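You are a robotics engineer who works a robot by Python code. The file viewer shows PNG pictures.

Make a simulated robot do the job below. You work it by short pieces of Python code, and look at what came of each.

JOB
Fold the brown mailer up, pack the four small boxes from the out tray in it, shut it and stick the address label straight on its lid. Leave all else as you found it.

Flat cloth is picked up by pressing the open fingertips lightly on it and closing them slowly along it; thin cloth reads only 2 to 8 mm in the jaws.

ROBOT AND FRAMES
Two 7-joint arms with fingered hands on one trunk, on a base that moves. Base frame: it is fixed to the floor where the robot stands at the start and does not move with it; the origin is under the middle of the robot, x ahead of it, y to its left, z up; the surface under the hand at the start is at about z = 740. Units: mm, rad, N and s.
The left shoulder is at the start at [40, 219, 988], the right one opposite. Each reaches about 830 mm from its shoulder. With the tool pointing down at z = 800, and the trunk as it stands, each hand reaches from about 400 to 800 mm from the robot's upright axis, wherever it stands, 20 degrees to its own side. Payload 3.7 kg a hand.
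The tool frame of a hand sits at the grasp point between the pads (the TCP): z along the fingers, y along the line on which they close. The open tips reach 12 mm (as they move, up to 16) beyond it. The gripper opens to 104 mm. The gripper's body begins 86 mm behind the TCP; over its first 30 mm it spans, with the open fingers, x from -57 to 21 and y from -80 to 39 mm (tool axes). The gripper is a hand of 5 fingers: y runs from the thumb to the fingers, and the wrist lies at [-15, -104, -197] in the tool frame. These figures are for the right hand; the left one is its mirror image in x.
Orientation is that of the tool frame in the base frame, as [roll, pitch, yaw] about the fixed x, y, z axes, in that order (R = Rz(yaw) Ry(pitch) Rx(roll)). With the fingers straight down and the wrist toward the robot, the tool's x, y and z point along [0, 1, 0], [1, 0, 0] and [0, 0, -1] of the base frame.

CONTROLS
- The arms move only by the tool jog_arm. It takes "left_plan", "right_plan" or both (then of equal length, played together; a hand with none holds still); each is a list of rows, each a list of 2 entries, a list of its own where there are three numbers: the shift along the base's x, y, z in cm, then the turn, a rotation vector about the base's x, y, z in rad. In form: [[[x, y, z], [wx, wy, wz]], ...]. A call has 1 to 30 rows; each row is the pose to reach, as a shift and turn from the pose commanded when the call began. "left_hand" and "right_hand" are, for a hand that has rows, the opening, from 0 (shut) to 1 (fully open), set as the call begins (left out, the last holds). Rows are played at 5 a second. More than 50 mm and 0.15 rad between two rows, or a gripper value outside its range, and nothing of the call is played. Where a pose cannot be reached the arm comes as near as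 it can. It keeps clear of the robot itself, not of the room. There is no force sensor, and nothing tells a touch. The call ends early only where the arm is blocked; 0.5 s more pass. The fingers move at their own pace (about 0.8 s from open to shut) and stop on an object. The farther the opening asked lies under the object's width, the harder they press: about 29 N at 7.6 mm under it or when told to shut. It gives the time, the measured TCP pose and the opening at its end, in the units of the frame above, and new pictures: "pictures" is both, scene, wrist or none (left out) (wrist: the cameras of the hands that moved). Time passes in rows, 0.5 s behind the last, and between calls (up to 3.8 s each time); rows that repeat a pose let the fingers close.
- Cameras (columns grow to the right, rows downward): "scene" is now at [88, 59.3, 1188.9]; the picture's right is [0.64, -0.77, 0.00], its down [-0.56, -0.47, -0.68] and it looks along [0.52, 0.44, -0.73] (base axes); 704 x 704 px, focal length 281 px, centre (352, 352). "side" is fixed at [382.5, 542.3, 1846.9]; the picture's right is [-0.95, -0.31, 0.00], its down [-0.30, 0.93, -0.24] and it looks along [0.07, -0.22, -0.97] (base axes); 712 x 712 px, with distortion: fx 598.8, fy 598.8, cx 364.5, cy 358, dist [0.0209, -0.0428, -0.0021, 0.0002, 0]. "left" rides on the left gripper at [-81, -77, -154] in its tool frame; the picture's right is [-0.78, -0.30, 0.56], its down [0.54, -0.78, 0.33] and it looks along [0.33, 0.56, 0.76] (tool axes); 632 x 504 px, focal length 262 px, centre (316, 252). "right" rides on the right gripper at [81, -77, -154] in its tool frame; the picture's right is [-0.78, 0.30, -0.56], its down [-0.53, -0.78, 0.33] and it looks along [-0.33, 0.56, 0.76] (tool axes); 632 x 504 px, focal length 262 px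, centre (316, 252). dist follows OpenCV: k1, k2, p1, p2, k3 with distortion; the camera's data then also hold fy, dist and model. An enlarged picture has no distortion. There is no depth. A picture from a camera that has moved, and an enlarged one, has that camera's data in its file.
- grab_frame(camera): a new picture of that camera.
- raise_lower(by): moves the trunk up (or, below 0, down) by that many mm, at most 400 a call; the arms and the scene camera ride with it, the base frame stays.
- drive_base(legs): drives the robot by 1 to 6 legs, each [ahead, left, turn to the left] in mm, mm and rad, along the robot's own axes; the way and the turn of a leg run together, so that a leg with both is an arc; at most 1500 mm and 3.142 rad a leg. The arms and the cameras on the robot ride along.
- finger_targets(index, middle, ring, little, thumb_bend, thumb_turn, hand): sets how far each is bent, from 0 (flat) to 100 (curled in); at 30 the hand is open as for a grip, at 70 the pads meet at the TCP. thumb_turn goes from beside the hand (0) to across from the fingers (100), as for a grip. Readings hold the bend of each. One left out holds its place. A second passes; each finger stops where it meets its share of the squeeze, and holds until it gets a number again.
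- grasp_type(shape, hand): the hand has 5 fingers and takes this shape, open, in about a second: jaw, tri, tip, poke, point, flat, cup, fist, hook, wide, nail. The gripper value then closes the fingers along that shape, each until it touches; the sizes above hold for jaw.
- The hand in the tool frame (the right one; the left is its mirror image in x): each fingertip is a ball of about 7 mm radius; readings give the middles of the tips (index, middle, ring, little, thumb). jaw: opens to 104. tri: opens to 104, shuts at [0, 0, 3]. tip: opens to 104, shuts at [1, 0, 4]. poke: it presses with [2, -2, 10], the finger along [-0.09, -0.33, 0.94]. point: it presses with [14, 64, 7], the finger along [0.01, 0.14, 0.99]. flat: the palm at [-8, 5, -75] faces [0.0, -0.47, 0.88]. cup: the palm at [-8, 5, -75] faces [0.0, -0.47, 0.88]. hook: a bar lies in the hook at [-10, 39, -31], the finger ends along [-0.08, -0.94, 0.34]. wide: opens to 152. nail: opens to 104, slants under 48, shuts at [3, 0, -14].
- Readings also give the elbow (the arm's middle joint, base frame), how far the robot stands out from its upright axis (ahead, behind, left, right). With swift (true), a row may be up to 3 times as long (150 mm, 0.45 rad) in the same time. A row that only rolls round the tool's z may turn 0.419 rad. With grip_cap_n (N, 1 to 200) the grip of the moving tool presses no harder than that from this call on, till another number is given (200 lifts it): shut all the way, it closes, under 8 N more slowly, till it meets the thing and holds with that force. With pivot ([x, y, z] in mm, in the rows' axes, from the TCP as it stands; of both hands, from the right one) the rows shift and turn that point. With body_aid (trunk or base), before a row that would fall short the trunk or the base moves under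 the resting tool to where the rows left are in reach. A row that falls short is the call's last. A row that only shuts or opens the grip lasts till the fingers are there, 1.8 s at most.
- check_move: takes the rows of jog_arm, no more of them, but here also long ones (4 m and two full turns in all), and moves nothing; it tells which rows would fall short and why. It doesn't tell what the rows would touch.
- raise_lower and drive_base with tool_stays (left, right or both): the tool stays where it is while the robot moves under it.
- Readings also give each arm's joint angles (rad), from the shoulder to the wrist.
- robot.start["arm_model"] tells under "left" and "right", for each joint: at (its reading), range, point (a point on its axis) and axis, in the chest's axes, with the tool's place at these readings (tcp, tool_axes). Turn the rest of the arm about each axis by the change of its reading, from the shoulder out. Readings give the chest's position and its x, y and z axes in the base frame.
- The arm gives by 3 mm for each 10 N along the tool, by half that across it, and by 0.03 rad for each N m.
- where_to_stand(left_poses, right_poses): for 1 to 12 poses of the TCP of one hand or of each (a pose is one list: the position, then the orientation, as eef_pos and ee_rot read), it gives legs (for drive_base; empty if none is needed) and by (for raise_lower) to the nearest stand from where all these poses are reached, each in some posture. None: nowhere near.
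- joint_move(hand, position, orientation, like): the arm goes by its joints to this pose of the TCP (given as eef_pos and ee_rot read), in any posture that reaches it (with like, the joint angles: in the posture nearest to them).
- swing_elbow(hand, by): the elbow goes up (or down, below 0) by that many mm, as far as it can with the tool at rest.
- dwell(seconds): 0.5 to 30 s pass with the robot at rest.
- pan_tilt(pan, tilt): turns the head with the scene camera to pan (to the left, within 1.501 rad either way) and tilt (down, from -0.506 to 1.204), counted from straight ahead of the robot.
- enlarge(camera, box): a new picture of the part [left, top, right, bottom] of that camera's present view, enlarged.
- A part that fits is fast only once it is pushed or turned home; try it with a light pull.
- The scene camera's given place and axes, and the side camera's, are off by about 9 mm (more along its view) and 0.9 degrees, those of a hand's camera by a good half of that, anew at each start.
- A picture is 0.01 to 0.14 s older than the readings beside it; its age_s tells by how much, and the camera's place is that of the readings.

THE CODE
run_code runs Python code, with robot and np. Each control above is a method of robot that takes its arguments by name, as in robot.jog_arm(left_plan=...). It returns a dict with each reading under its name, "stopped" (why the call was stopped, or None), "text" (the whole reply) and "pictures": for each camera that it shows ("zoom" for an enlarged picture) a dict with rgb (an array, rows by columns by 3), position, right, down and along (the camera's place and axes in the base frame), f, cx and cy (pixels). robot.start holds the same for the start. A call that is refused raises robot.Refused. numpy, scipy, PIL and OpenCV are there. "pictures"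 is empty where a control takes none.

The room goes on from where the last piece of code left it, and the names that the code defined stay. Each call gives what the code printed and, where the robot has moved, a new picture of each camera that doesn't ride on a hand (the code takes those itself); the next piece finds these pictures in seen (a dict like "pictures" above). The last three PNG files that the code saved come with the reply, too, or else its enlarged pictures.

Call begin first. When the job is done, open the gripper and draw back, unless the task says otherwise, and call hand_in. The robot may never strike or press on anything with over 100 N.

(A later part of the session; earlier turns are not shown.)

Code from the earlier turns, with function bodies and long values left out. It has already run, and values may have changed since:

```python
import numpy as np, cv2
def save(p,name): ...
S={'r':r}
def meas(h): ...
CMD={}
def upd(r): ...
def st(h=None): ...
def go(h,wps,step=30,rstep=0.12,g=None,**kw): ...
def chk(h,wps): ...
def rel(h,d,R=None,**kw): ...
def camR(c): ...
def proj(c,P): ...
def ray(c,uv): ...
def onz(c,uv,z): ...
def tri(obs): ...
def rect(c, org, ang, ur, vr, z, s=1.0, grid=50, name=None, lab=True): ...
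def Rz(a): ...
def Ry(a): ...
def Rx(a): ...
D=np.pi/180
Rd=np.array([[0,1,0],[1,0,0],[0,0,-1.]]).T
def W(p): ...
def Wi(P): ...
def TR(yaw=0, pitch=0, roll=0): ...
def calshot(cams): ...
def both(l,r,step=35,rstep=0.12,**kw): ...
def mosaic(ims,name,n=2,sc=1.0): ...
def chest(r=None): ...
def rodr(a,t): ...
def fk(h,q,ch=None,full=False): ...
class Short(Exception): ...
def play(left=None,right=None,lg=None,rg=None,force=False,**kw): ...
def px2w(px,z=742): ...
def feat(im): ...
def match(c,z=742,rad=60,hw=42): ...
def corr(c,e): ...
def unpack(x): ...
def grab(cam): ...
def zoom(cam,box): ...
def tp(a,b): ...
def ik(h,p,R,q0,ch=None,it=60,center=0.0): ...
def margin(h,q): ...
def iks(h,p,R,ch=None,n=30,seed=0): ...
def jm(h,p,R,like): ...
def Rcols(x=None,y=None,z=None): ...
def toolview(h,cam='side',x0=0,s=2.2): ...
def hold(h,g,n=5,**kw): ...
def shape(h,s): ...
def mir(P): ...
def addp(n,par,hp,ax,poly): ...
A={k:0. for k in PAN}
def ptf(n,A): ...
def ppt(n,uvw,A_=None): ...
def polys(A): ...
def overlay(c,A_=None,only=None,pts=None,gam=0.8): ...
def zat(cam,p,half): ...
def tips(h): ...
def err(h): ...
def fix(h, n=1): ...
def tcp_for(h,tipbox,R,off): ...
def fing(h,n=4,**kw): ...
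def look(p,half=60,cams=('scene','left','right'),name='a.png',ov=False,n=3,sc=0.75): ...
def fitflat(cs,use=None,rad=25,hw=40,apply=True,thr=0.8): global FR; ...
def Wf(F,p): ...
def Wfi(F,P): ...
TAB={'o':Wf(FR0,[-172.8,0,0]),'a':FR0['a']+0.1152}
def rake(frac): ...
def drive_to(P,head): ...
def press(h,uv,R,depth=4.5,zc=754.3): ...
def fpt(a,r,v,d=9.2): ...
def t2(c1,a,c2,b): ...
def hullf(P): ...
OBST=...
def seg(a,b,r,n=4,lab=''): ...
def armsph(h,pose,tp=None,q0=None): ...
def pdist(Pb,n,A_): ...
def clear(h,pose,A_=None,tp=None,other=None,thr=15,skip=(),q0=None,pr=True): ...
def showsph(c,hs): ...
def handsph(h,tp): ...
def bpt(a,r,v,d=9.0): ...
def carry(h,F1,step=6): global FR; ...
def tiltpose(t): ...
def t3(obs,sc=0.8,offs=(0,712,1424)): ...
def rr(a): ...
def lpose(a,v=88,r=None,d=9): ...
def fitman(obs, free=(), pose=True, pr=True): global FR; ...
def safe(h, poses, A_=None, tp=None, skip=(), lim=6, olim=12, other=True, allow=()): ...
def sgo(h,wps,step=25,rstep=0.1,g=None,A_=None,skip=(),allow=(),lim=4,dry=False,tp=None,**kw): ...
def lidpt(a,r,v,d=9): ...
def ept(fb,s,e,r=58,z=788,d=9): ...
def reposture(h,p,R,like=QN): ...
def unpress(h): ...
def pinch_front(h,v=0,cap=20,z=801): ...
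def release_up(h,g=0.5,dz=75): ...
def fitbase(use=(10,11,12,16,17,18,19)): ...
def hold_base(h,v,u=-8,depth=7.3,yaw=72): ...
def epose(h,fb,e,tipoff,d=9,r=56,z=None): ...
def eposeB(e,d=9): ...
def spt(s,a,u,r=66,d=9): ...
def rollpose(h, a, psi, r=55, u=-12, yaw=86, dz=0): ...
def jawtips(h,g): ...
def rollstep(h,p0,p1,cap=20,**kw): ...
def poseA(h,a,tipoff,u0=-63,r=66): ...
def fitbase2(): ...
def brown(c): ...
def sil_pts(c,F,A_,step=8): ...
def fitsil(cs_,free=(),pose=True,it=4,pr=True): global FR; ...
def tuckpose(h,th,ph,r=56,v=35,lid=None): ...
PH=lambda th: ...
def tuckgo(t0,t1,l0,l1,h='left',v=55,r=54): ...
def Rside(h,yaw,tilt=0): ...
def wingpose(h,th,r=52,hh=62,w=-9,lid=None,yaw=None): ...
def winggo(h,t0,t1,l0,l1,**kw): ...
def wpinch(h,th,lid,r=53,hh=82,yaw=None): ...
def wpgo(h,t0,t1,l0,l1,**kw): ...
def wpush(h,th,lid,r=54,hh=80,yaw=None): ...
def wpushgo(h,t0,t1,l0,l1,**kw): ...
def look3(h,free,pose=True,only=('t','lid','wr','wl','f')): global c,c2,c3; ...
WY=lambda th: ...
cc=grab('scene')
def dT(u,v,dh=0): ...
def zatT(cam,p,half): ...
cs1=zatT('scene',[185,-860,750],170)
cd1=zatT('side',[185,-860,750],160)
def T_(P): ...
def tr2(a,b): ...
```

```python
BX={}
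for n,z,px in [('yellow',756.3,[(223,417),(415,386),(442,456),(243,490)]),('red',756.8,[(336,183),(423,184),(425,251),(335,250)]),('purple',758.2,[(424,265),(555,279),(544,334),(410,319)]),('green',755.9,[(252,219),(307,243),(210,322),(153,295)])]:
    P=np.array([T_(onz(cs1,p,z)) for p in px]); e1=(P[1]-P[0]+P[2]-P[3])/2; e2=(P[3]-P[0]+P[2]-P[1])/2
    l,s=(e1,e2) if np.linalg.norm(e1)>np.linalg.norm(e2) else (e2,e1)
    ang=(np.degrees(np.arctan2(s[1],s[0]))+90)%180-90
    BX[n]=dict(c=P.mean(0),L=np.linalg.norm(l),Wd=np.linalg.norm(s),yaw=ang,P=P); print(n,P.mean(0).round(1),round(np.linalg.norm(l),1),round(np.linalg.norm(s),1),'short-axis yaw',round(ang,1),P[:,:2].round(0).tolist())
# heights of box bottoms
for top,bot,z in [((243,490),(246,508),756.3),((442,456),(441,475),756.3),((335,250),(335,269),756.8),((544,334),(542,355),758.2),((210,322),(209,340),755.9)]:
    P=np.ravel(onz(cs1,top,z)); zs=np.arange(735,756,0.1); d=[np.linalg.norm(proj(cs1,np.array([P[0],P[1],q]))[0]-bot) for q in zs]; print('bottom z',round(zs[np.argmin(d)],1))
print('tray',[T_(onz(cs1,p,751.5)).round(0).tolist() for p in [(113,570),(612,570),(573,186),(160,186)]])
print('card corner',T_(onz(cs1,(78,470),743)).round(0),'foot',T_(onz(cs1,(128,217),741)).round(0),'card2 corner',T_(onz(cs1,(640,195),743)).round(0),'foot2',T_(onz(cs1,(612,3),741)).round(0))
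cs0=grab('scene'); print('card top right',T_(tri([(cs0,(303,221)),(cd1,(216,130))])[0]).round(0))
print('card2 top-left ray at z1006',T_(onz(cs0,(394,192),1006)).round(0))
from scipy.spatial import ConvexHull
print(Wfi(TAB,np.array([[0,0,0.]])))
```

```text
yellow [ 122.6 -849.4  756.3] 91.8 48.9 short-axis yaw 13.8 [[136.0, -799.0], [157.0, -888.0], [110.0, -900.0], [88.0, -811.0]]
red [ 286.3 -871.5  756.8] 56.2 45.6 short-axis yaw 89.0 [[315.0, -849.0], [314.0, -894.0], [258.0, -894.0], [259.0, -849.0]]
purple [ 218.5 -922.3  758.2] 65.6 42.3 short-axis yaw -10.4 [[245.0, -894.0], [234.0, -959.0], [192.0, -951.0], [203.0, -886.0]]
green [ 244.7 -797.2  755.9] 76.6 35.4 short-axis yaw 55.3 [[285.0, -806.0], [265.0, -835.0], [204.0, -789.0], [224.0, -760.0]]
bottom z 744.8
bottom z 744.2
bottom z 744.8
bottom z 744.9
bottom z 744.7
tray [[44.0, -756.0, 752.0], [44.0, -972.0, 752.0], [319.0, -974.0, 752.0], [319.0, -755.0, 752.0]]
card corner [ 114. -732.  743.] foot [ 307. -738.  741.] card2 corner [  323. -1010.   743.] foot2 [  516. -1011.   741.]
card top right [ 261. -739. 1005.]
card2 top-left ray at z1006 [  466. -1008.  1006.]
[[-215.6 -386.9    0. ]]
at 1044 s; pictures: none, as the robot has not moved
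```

```python
def hullT(pts): return ConvexHull(np.array([Wf(TAB,p) for p in pts])).equations
OBST['card2']=hullT([(318,-1005,740),(318,-1460,740),(470,-1003,1010),(470,-1460,1010),(520,-1005,740),(520,-1460,740)])
OBST['stuff2']=hullT([(u,v,z) for u in (60,300) for v in (-1030,-1330) for z in (740,775)])
OBST['stapler']=hullT([(u,v,z) for u in (80,400) for v in (-1330,-1750) for z in (740,990)])
def RT(yaw,pitch=0,roll=0): return Rz(TAB['a'])@Rz(yaw*D)@Ry(-pitch*D)@Rx(roll*D)@Rd
def PT(u,v,z): return Wf(TAB,[u,v,z])
def tipsT(h): return Wfi(TAB,W(tips(h)))
def showbox(c,n):
    im=c['rgb'].copy(); b=BX[n]; uv=proj(c,np.array([Wf(TAB,p) for p in b['P']])); cv2.polylines(im,[np.round((uv-0.5)*8).astype(np.int32)],True,(255,0,255),1,cv2.LINE_AA,3); return im
def hover(n,dz=45,dl=0):
    b=BX[n]; R=RT(b['yaw']); p=PT(b['c'][0],b['c'][1],756+dz)+R[:,0]*dl
    return p,R
shape('right','tri'); hold('right',0.7,n=3)
dT(-440,-700)
p,R=hover('yellow')
sgo('right',[(p+[0,0,50],R),(p,R)]); fix('right')
c=zatT('right',BX['yellow']['c'],90); mosaic([showbox(c,'yellow'),grab('right')['rgb']],'a.png',2,1.0); st(); print(tipsT('right').round(1))
```

```text
robot at [-581.6 -693.4 1147.4] -2.1410718102768596
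TAB [-446. -698. 1147.]
left pos [ 218.1 -108.1  883.7] err [ 0.1  0.4 -0.2] rerr [0.0, 0.0, 0.0] w 79.9 q [1.571, 1.082, -2.019, 2.389, 0.265, -0.923, 1.457] elb [-70.8, 166.2, 1138.9]
right pos [ 440.2 -367.   802.1] err [1.2 1.1 1.1] rerr [-0.007, 0.002, -0.003] w 71.9 q [0.913, 0.625, -1.086, 1.581, 0.672, -1.1, 0.654] elb [191.1, -672.5, 992.9]
[[ 164.6 -829.7  798. ]
 [ 168.9 -848.1  798. ]
 [ 123.3 -874.1  857.2]
 [ 123.1 -885.7  865.1]
 [  81.4 -858.5  799.5]]
at 1054 s; pictures: scene, side, a.png
```

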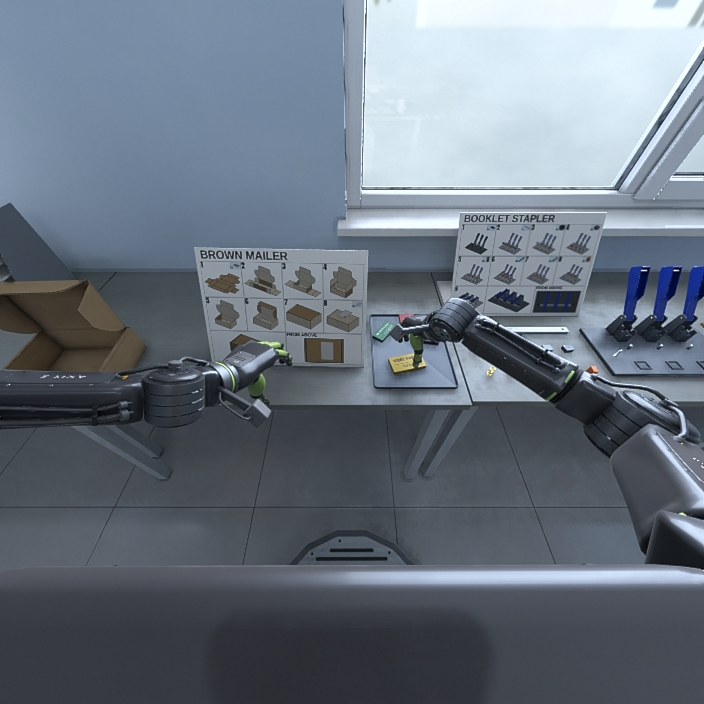

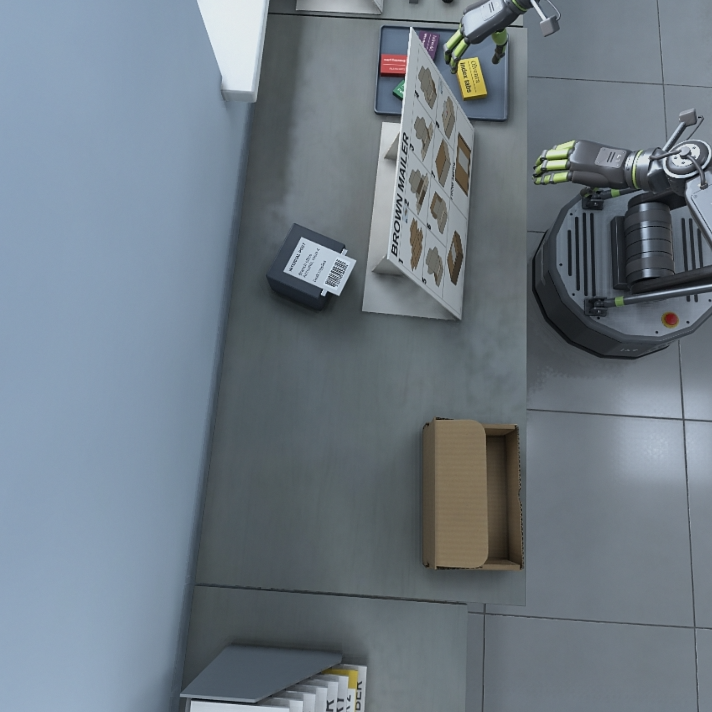

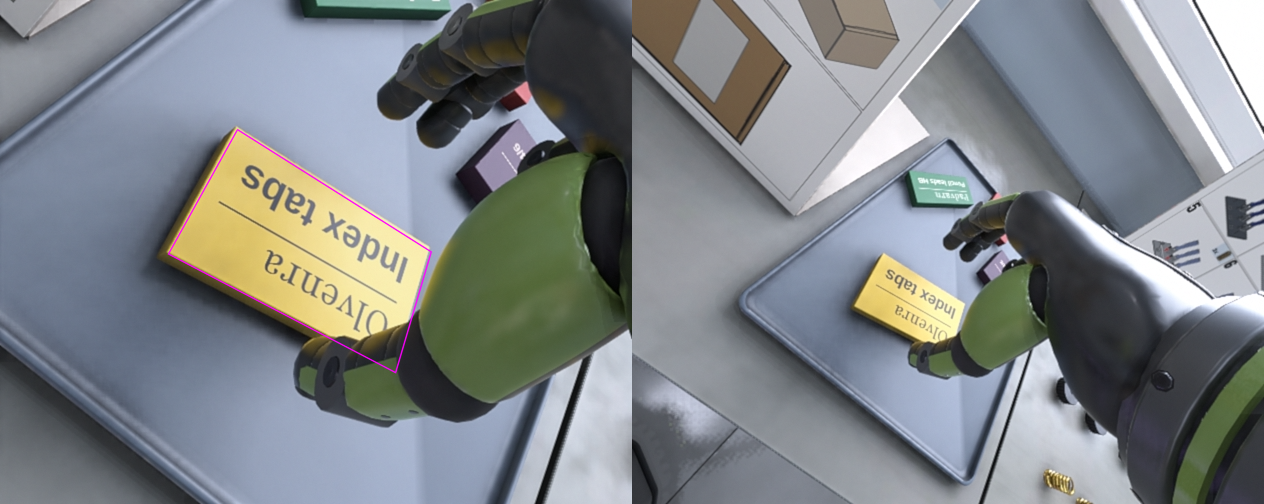

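```python
def pick(n,cap=14,dl=0):
    p,R=hover(n,dz=8,dl=dl); go('right',(p,R),step=12); fix('right')
    e=np.array(meas('right')[0])[2]-CMD['right'][0][2]
    p,R=hover(n,dz=-0.2,dl=dl); p=CMD['right'][0].copy(); p[2]=755.6-e
    go('right',(p,R),step=4); print('down',err('right'),tipsT('right')[[0,1,4]].round(1).tolist())
    hold('right',0.0,n=7,grip_cap_n=cap); print('w',S['r']['right_grip_width'],tipsT('right')[[0,1,4]].round(1).tolist())
    rel('right',[0,0,12],step=4); rel('right',[0,0,40],step=14); print('w',S['r']['right_grip_width'],err('right'))
pick('yellow')
c=zatT('right',BX['yellow']['c']+[0,0,52],80); c2=zatT('scene',[170,-860,770],150); mosaic([c['rgb'],c2['rgb']],'a.png',2,1.0)
```

```text
down [0.6 0.3 0.7] [[163.5, -829.8, 753.1], [168.1, -848.1, 753.0], [80.7, -859.5, 753.7]]
w 43.2 [[149.7, -833.4, 753.5], [153.1, -851.6, 752.9], [93.9, -856.4, 752.2]]
w 43.2 [0.8 1.  1.4]
at 1062 s; pictures: scene, side, a.png
```

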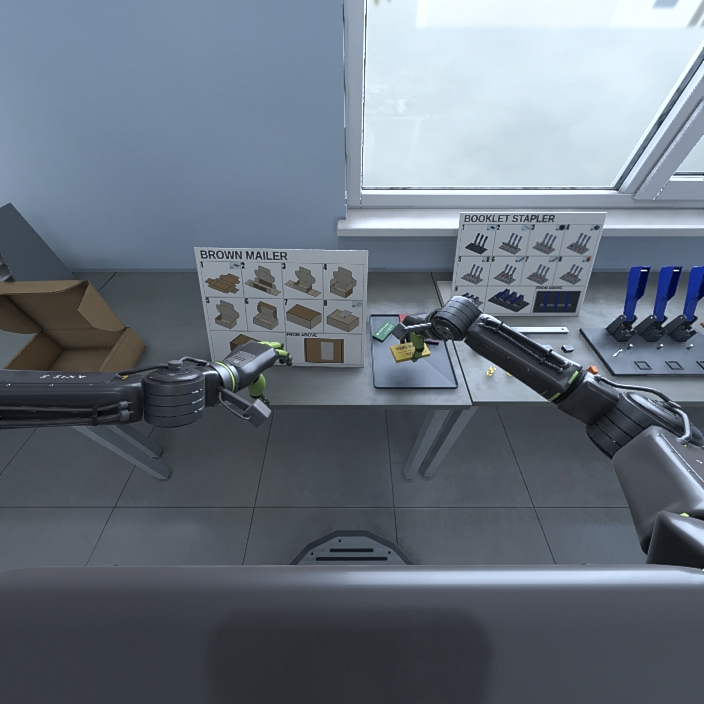

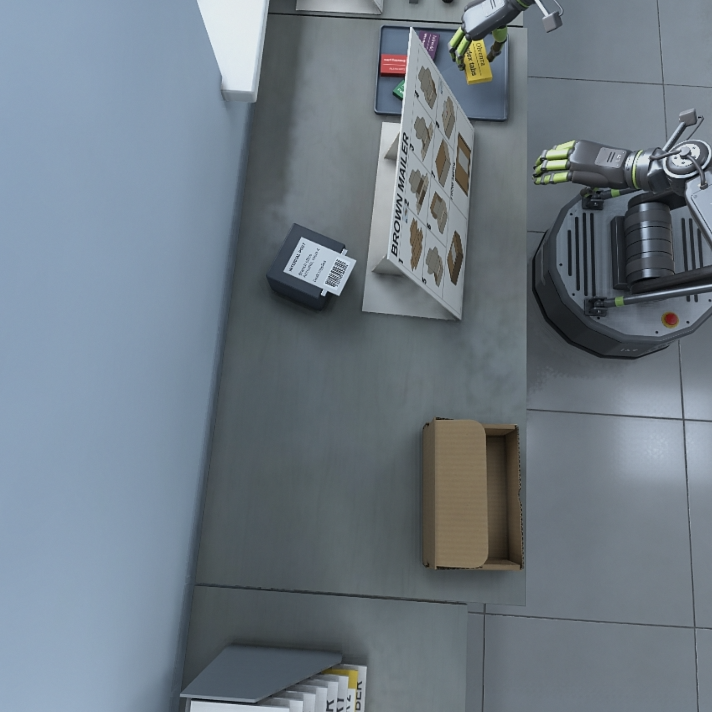

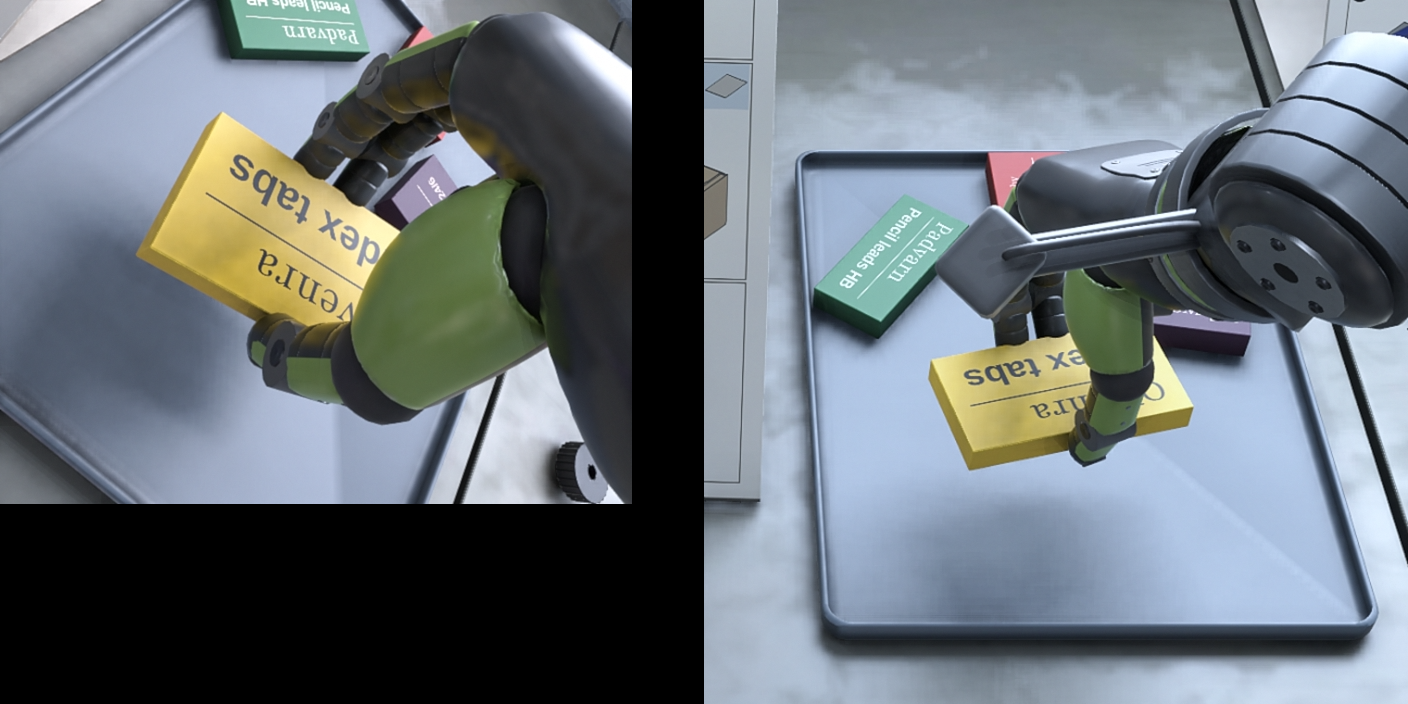

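```python
def carrypose():
    cp,cR=chest(); return cp*np.array([1,1,0])+cR@np.array([462,-150,0])*np.array([1,1,0])+[0,0,875], Rz(np.arctan2(cR[1,0],cR[0,0]))@Rd
sgo('right',[carrypose()],step=25)
dT(-445,130)
print('w',S['r']['right_grip_width'])
c2=zat('side',[40,0,900],200); fitsil([c2],free=('lid',))
def placepath(u,v,z,yaw=0):
    return [(W([-40,v,862]),TR(yaw,0)),(W([u-4,v,845]),None),(W([u,v,820]),None),(W([u,v,z+10]),None)]
for u in (-2,4,10):
    print(u,safe('right',[(W([u,46,756]),TR(0,0))],skip=('base',))[1], '|',safe('right',[(W([u,-36,756]),TR(0,0))],skip=('base',))[1])
sgo('right',placepath(4,46,756),dry=True)
c=grab('right'); mosaic([overlay(c,A,only=('f','base','il','b')),overlay(c2,A,only=('f','t'))],'a.png',2,1.0); st()
```

```text
robot at [-539.7  139.5 1146.5] -3.125078390197992
TAB [-437.  136. 1146.]
w 43.0
moved [-0.4  0.2] -0.0 {'lid': 3.8} med res 0.4 inl 0.91 TAB [107.2  17.7] 2.2
-2 table-tip4 4@0 | table-tip4 4@0; wr-f3 19@0
4 table-tip4 4@0; b-f1 16@0 | table-tip4 4@0; b-f1 16@0; wr-f3 16@0
10 table-tip4 4@0; b-f1 10@0; lid-f1 18@0 | table-tip4 4@0; b-f1 10@0; wr-f3 15@0; lid-f1 18@0
right near: base-tip4 11@10; table-tip4 14@10; b-f1 16@10; lid-f1 16@7
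left pos [ 31.9 695.5 883.6] err [0. 0. 0.] rerr [0.0, 0.0, 0.0] w 79.9 q [1.576, 1.08, -2.018, 2.391, 0.272, -0.925, 1.456] elb [-253.3, 974.9, 1139.3]
right pos [142.9 410.6 877.4] err [0. 0. 0.] rerr [0.0, 0.0, 0.0] w 43.0 q [0.878, 0.75, -1.016, 2.135, 0.576, -1.571, 1.093] elb [-20.5, 93.2, 998.2]
at 1068 s; pictures: scene, side, a.png
```

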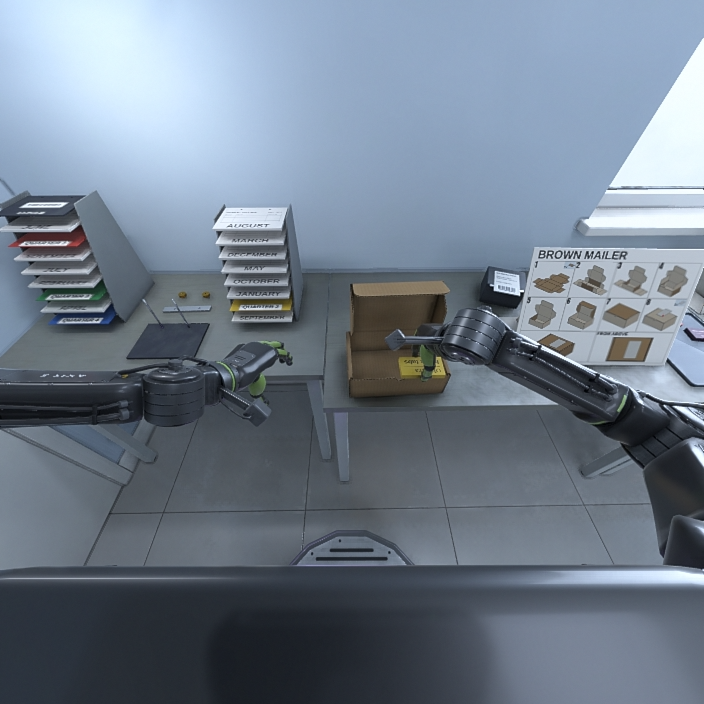

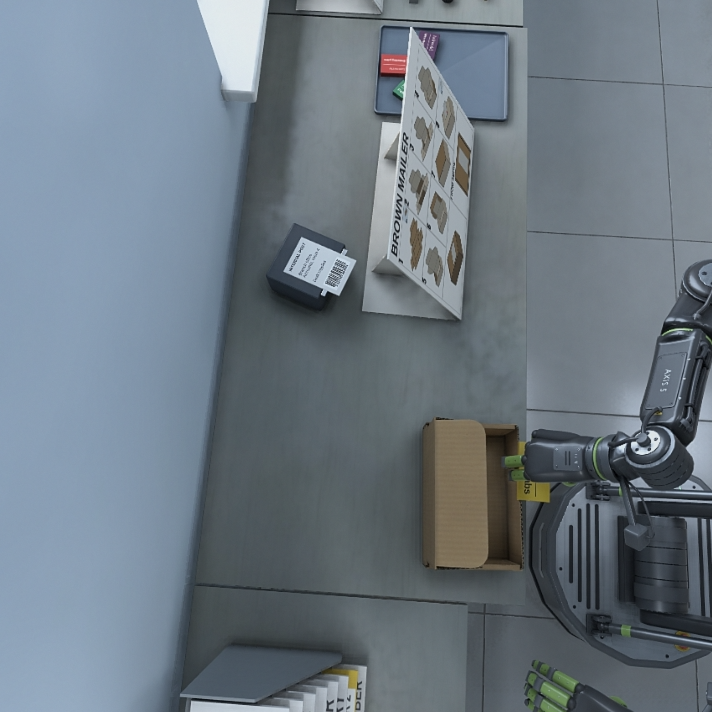

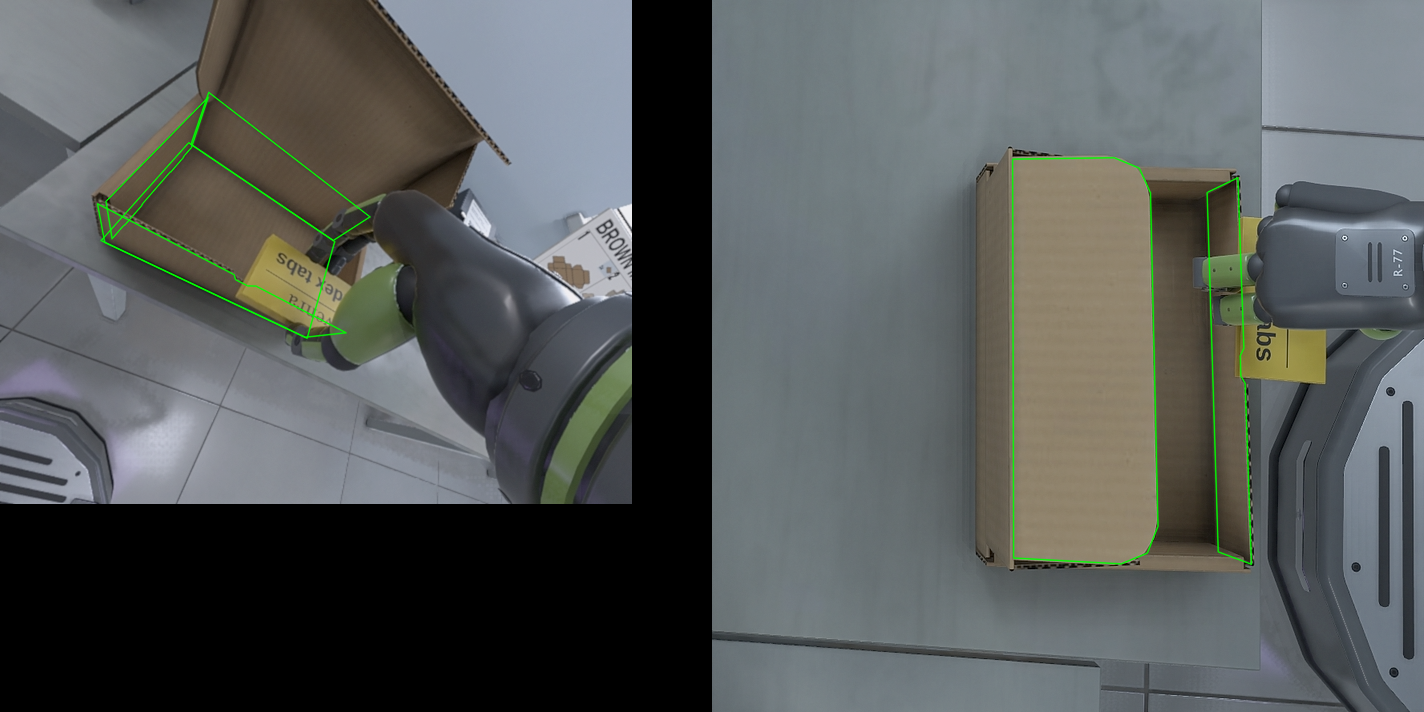

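```python
def place(u,v,z,g,yaw=0):
    sgo('right',placepath(u,v,z,yaw),step=18); fix('right')
    e=np.array(meas('right')[0])[2]-CMD['right'][0][2]
    p=CMD['right'][0].copy(); p[2]=z-e
    go('right',(p,None),step=3); print('down',err('right'),tips('right')[[0,1,4]].round(1).tolist(),S['r']['right_grip_width'])
    hold('right',g,n=5)
    sgo('right',[(W([u-2,v,800]),None),(W([u-6,v,845]),None),(W([-45,v,865]),None)],step=18,skip=('base',),lim=2)
place(2,44,755.6,0.6)
c=grab('right'); c2=zat('side',[0,0,800],160); fitsil([c2],free=('lid',))
mosaic([c['rgb'],c2['rgb']],'a.png',2,1.0)
```

```text
down [ 2.1 -0.2  1.6] [[31.6, 53.4, 752.5], [31.8, 35.3, 752.0], [-27.1, 43.6, 753.4]] 43.3
moved [ 0.3 -0.1] 0.0 {'lid': 3.8} med res 0.3 inl 0.91 TAB [107.4  17.6] 2.3
at 1077 s; pictures: scene, side, a.png
```

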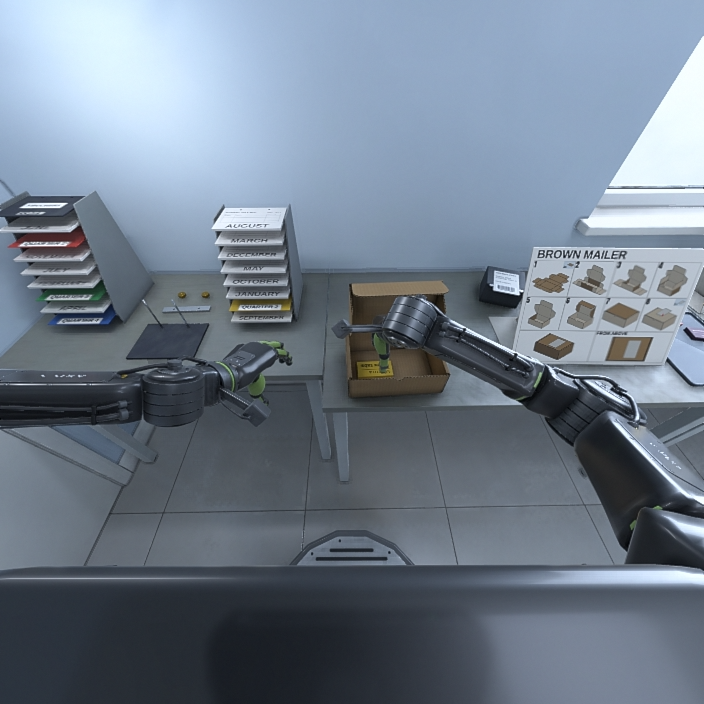

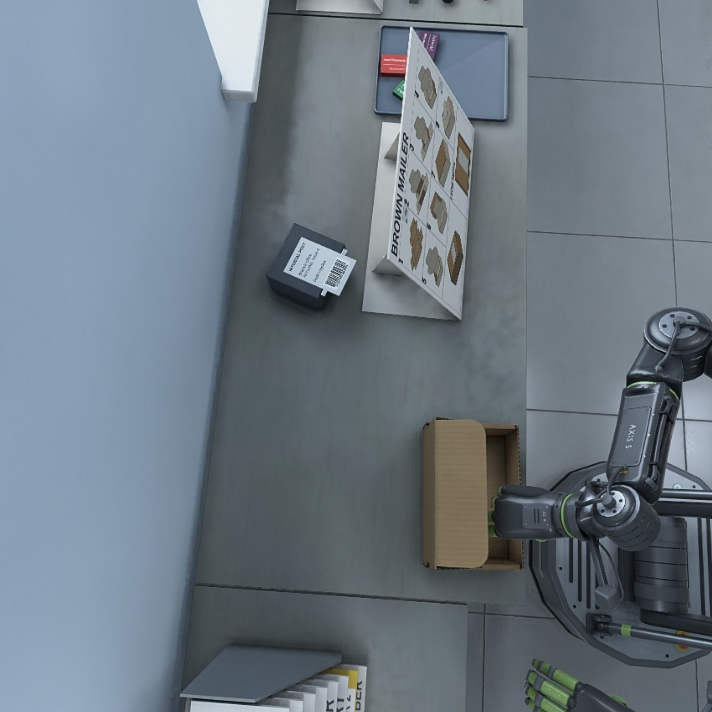

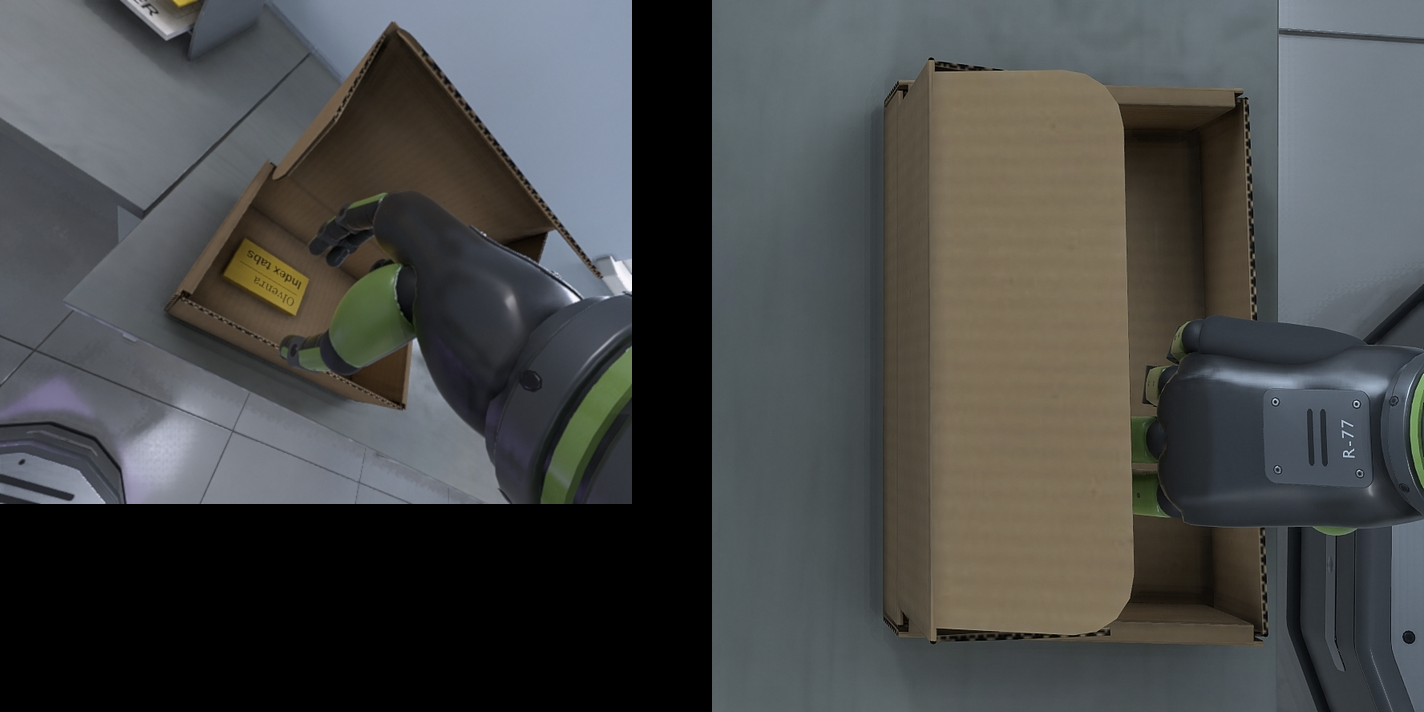

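```python
sgo('right',[carrypose()],step=25)
dT(-430,-720)
p,R=hover('purple'); hold('right',0.6,n=1)
sgo('right',[(p+[0,0,50],R),(p,R)]); fix('right')
c=zatT('right',BX['purple']['c'],90); c2=zatT('side',[185,-860,750],160)
im=c2['rgb']
mosaic([showbox(c,'purple'),showbox(c2,'red')],'a.png',2,1.0); st(); print(tipsT('right').round(1))
```

```text
robot at [-572.8 -733.5 1148.4] -3.082377300437068
TAB [-436. -738. 1148.]
left pos [ 244.1 -150.1  883.7] err [1.7 1.1 0.1] rerr [0.0, 0.0, 0.0] w 79.9 q [1.574, 1.084, -2.019, 2.393, 0.269, -0.923, 1.456] elb [-42.5, 128.8, 1138.9]
right pos [ 550.7 -417.4  800.4] err [ 1.1 -1.5 -0.6] rerr [0.005, -0.0, 0.002] w 63.4 q [1.011, 0.396, -1.023, 1.152, 0.51, -1.154, 0.855] elb [235.0, -645.5, 999.3]
[[ 258.2 -921.4  796.7]
 [ 254.6 -940.3  796.7]
 [ 208.2 -948.   855.1]
 [ 204.8 -959.4  862. ]
 [ 180.9 -917.1  797.5]]
at 1087 s; pictures: scene, side, a.png
```

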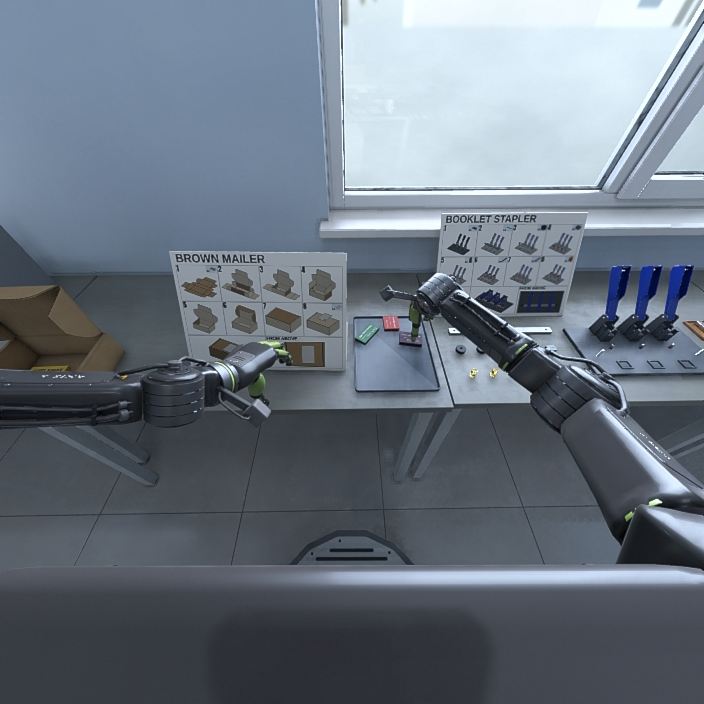

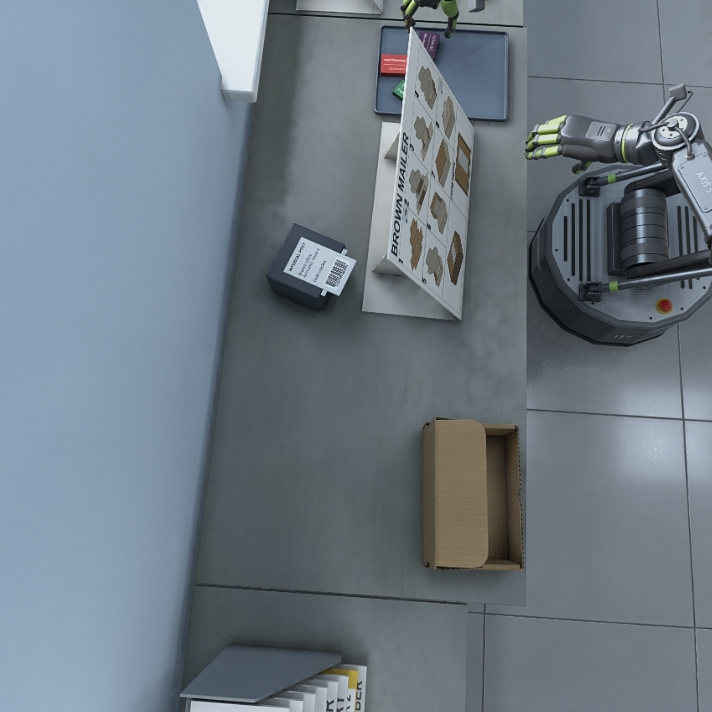

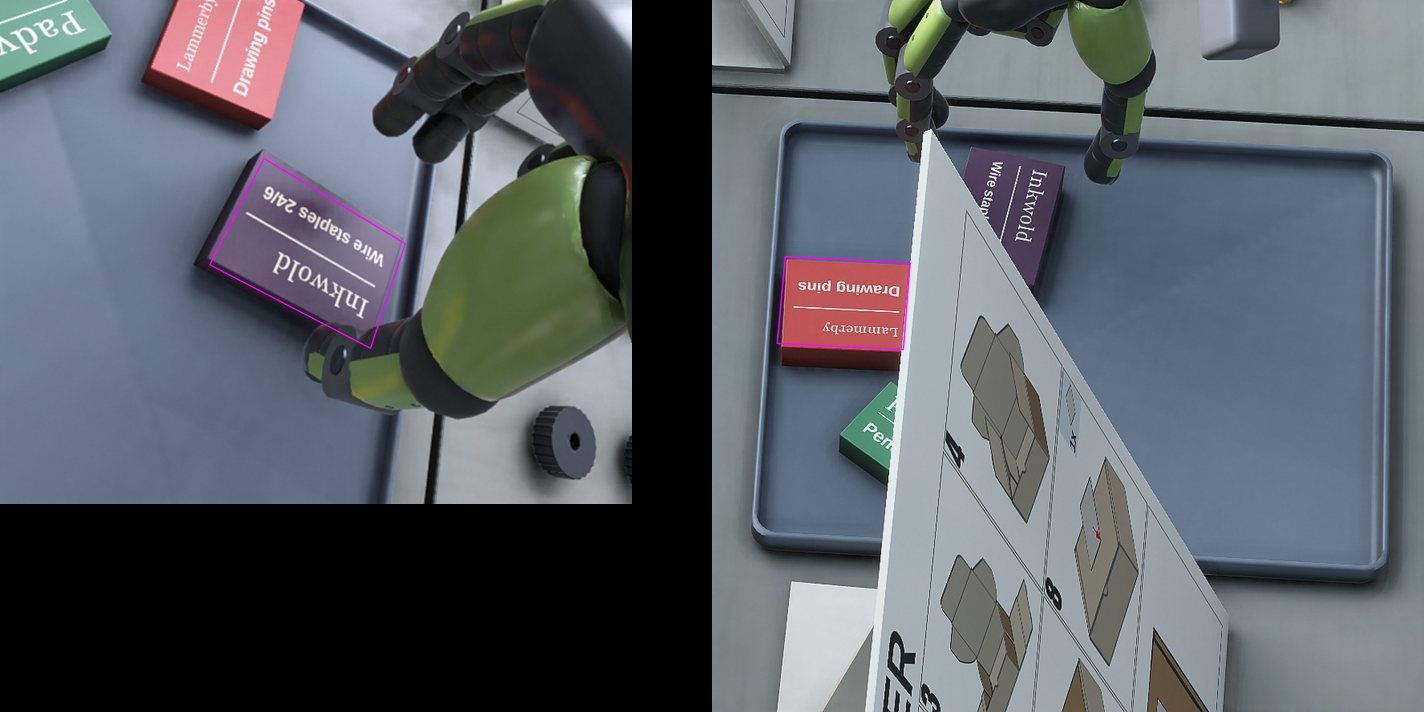

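```python
pick('purple')
c=zatT('right',BX['purple']['c']+[0,0,52],80); c2=zatT('scene',[200,-880,770],150); mosaic([c['rgb'],c2['rgb']],'a.png',2,1.0)
```

```text
down [1.  0.2 0.4] [[258.5, -919.8, 751.8], [255.2, -937.6, 752.2], [181.2, -914.8, 752.5]]
w 37.8 [[244.9, -917.5, 752.4], [241.6, -934.4, 751.4], [190.4, -916.9, 753.0]]
w 37.5 [-0.9 -2.1 -0.8]
at 1094 s; pictures: scene, side, a.png
```

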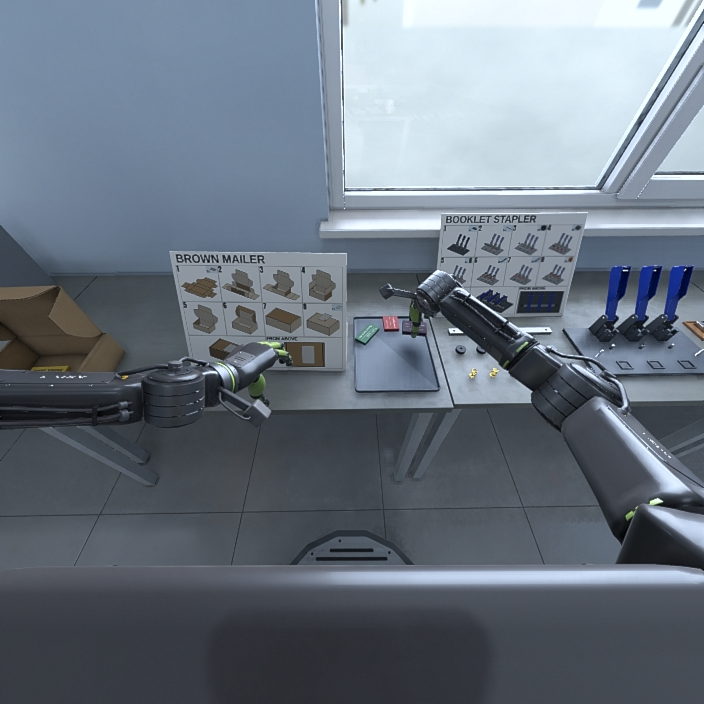

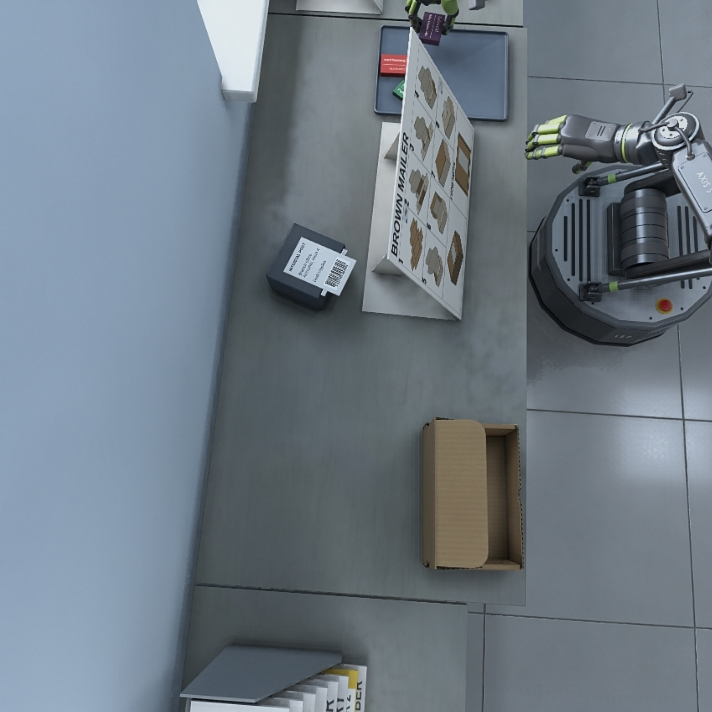

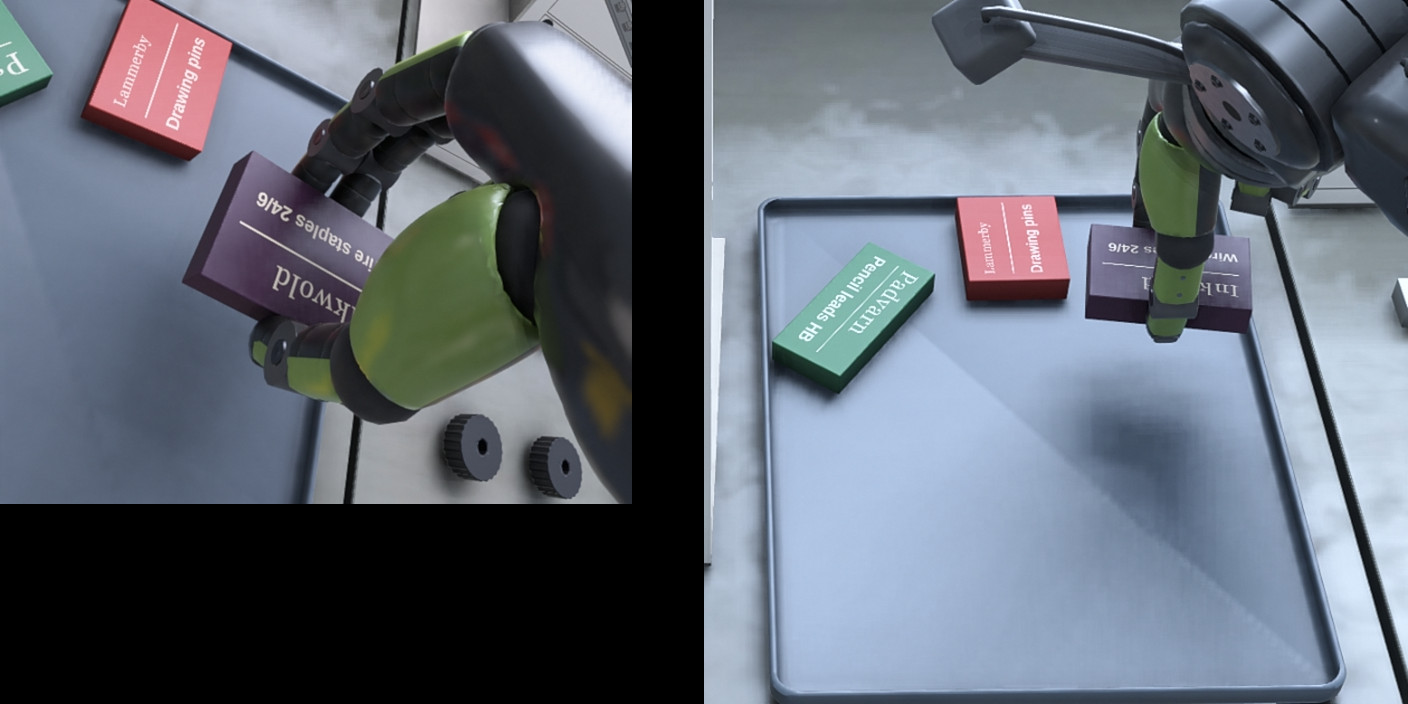

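```python
sgo('right',[(PT(100,-900,860),RT(-5)),carrypose()],step=25)
dT(-445,110)
print('w',S['r']['right_grip_width'])
assert S['r']['right_grip_width']>33
place(2,-41,755.2,0.55)
c=grab('right'); c2=zat('scene',[0,0,770],130)
mosaic([c['rgb'],c2['rgb']],'a.png',2,1.0)
```

```text
robot at [-549.   143.  1147.2] -2.133251271124798
TAB [-447.  139. 1147.]
w 36.9
right near: wr-palm 3@7; base-tip1 10@11; table-tip1 13@11; rr-f3 19@11; ir-f3 19@11
Traceback (most recent call last):
  File "code141", line 5, in <module>
    place(2,-41,755.2,0.55)
    ~~~~~^^^^^^^^^^^^^^^^^^
  File "code138", line 2, in place
    sgo('right',placepath(u,v,z,yaw),step=18); fix('right')
    ~~~^^^^^^^^^^^^^^^^^^^^^^^^^^^^^^^^^^^^^^
  File "code52", line 28, in sgo
    if bad: raise Short('unsafe '+str(bad))
            ^^^^^^^^^^^^^^^^^^^^^^^^^^^^^^^
Short: unsafe ['wr']
at 1102 s; pictures: scene, side
```

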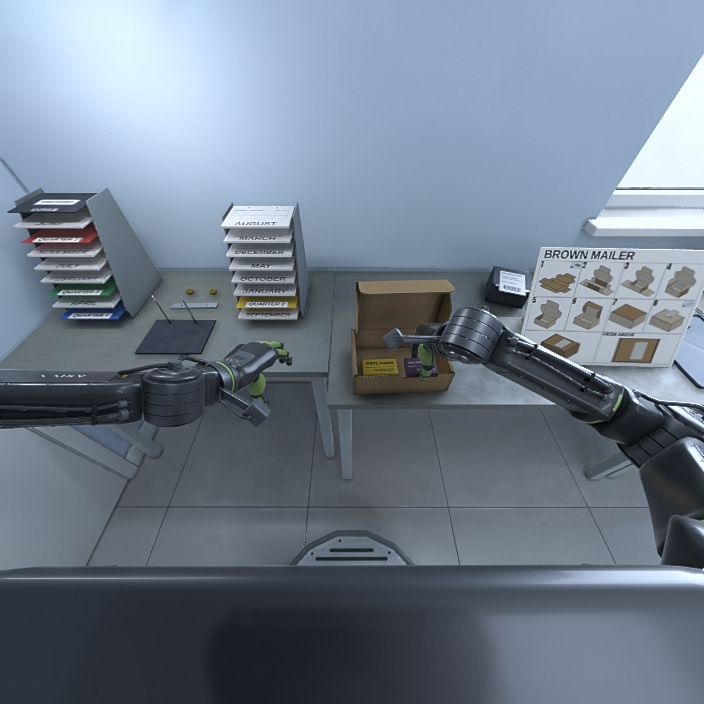

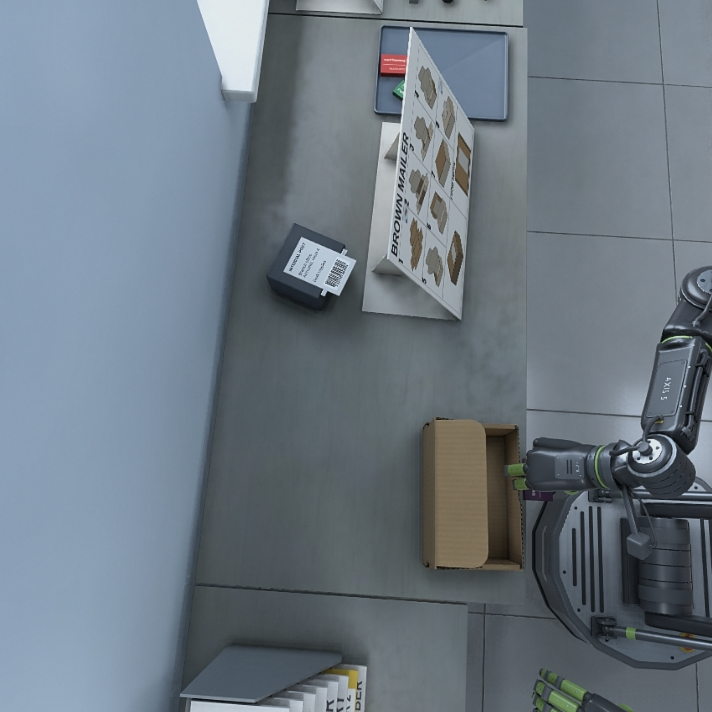

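```python
def placepath(u,v,z,yaw=0):
    vm=max(v,-24)
    return [(W([-40,vm,862]),TR(yaw,0)),(W([u-8,vm,845]),None),(W([u-4,vm,800]),None),(W([u,v,max(778,z+14)]),None),(W([u,v,z+10]),None)]
def place(u,v,z,g,yaw=0):
    sgo('right',placepath(u,v,z,yaw),step=18); fix('right')
    e=np.array(meas('right')[0])[2]-CMD['right'][0][2]
    p=CMD['right'][0].copy(); p[2]=z-e
    go('right',(p,None),step=3); print('down',err('right'),tips('right')[[0,1,4]].round(1).tolist(),S['r']['right_grip_width'])
    hold('right',g,n=5); vm=max(v,-24)
    sgo('right',[(W([u,v,z+18]),None),(W([u-4,vm,805]),None),(W([u-8,vm,845]),None),(W([-45,vm,865]),None)],step=18,skip=('base',),lim=2)
sgo('right',placepath(2,-41,755.2),dry=True)
place(2,-41,755.2,0.55)
c=grab('right'); c2=zat('scene',[0,0,770],130)
mosaic([c['rgb'],c2['rgb']],'a.png',2,1.0)
```

```text
right near: wr-palm 7@8; base-tip1 10@9; table-tip1 13@9; rr-f3 19@9; ir-f3 19@9
down [ 0.7 -0.   0.3] [[25.5, -32.6, 749.5], [26.8, -50.0, 749.1], [-27.1, -40.1, 750.6]] 35.8
at 1111 s; pictures: scene, side, a.png
```

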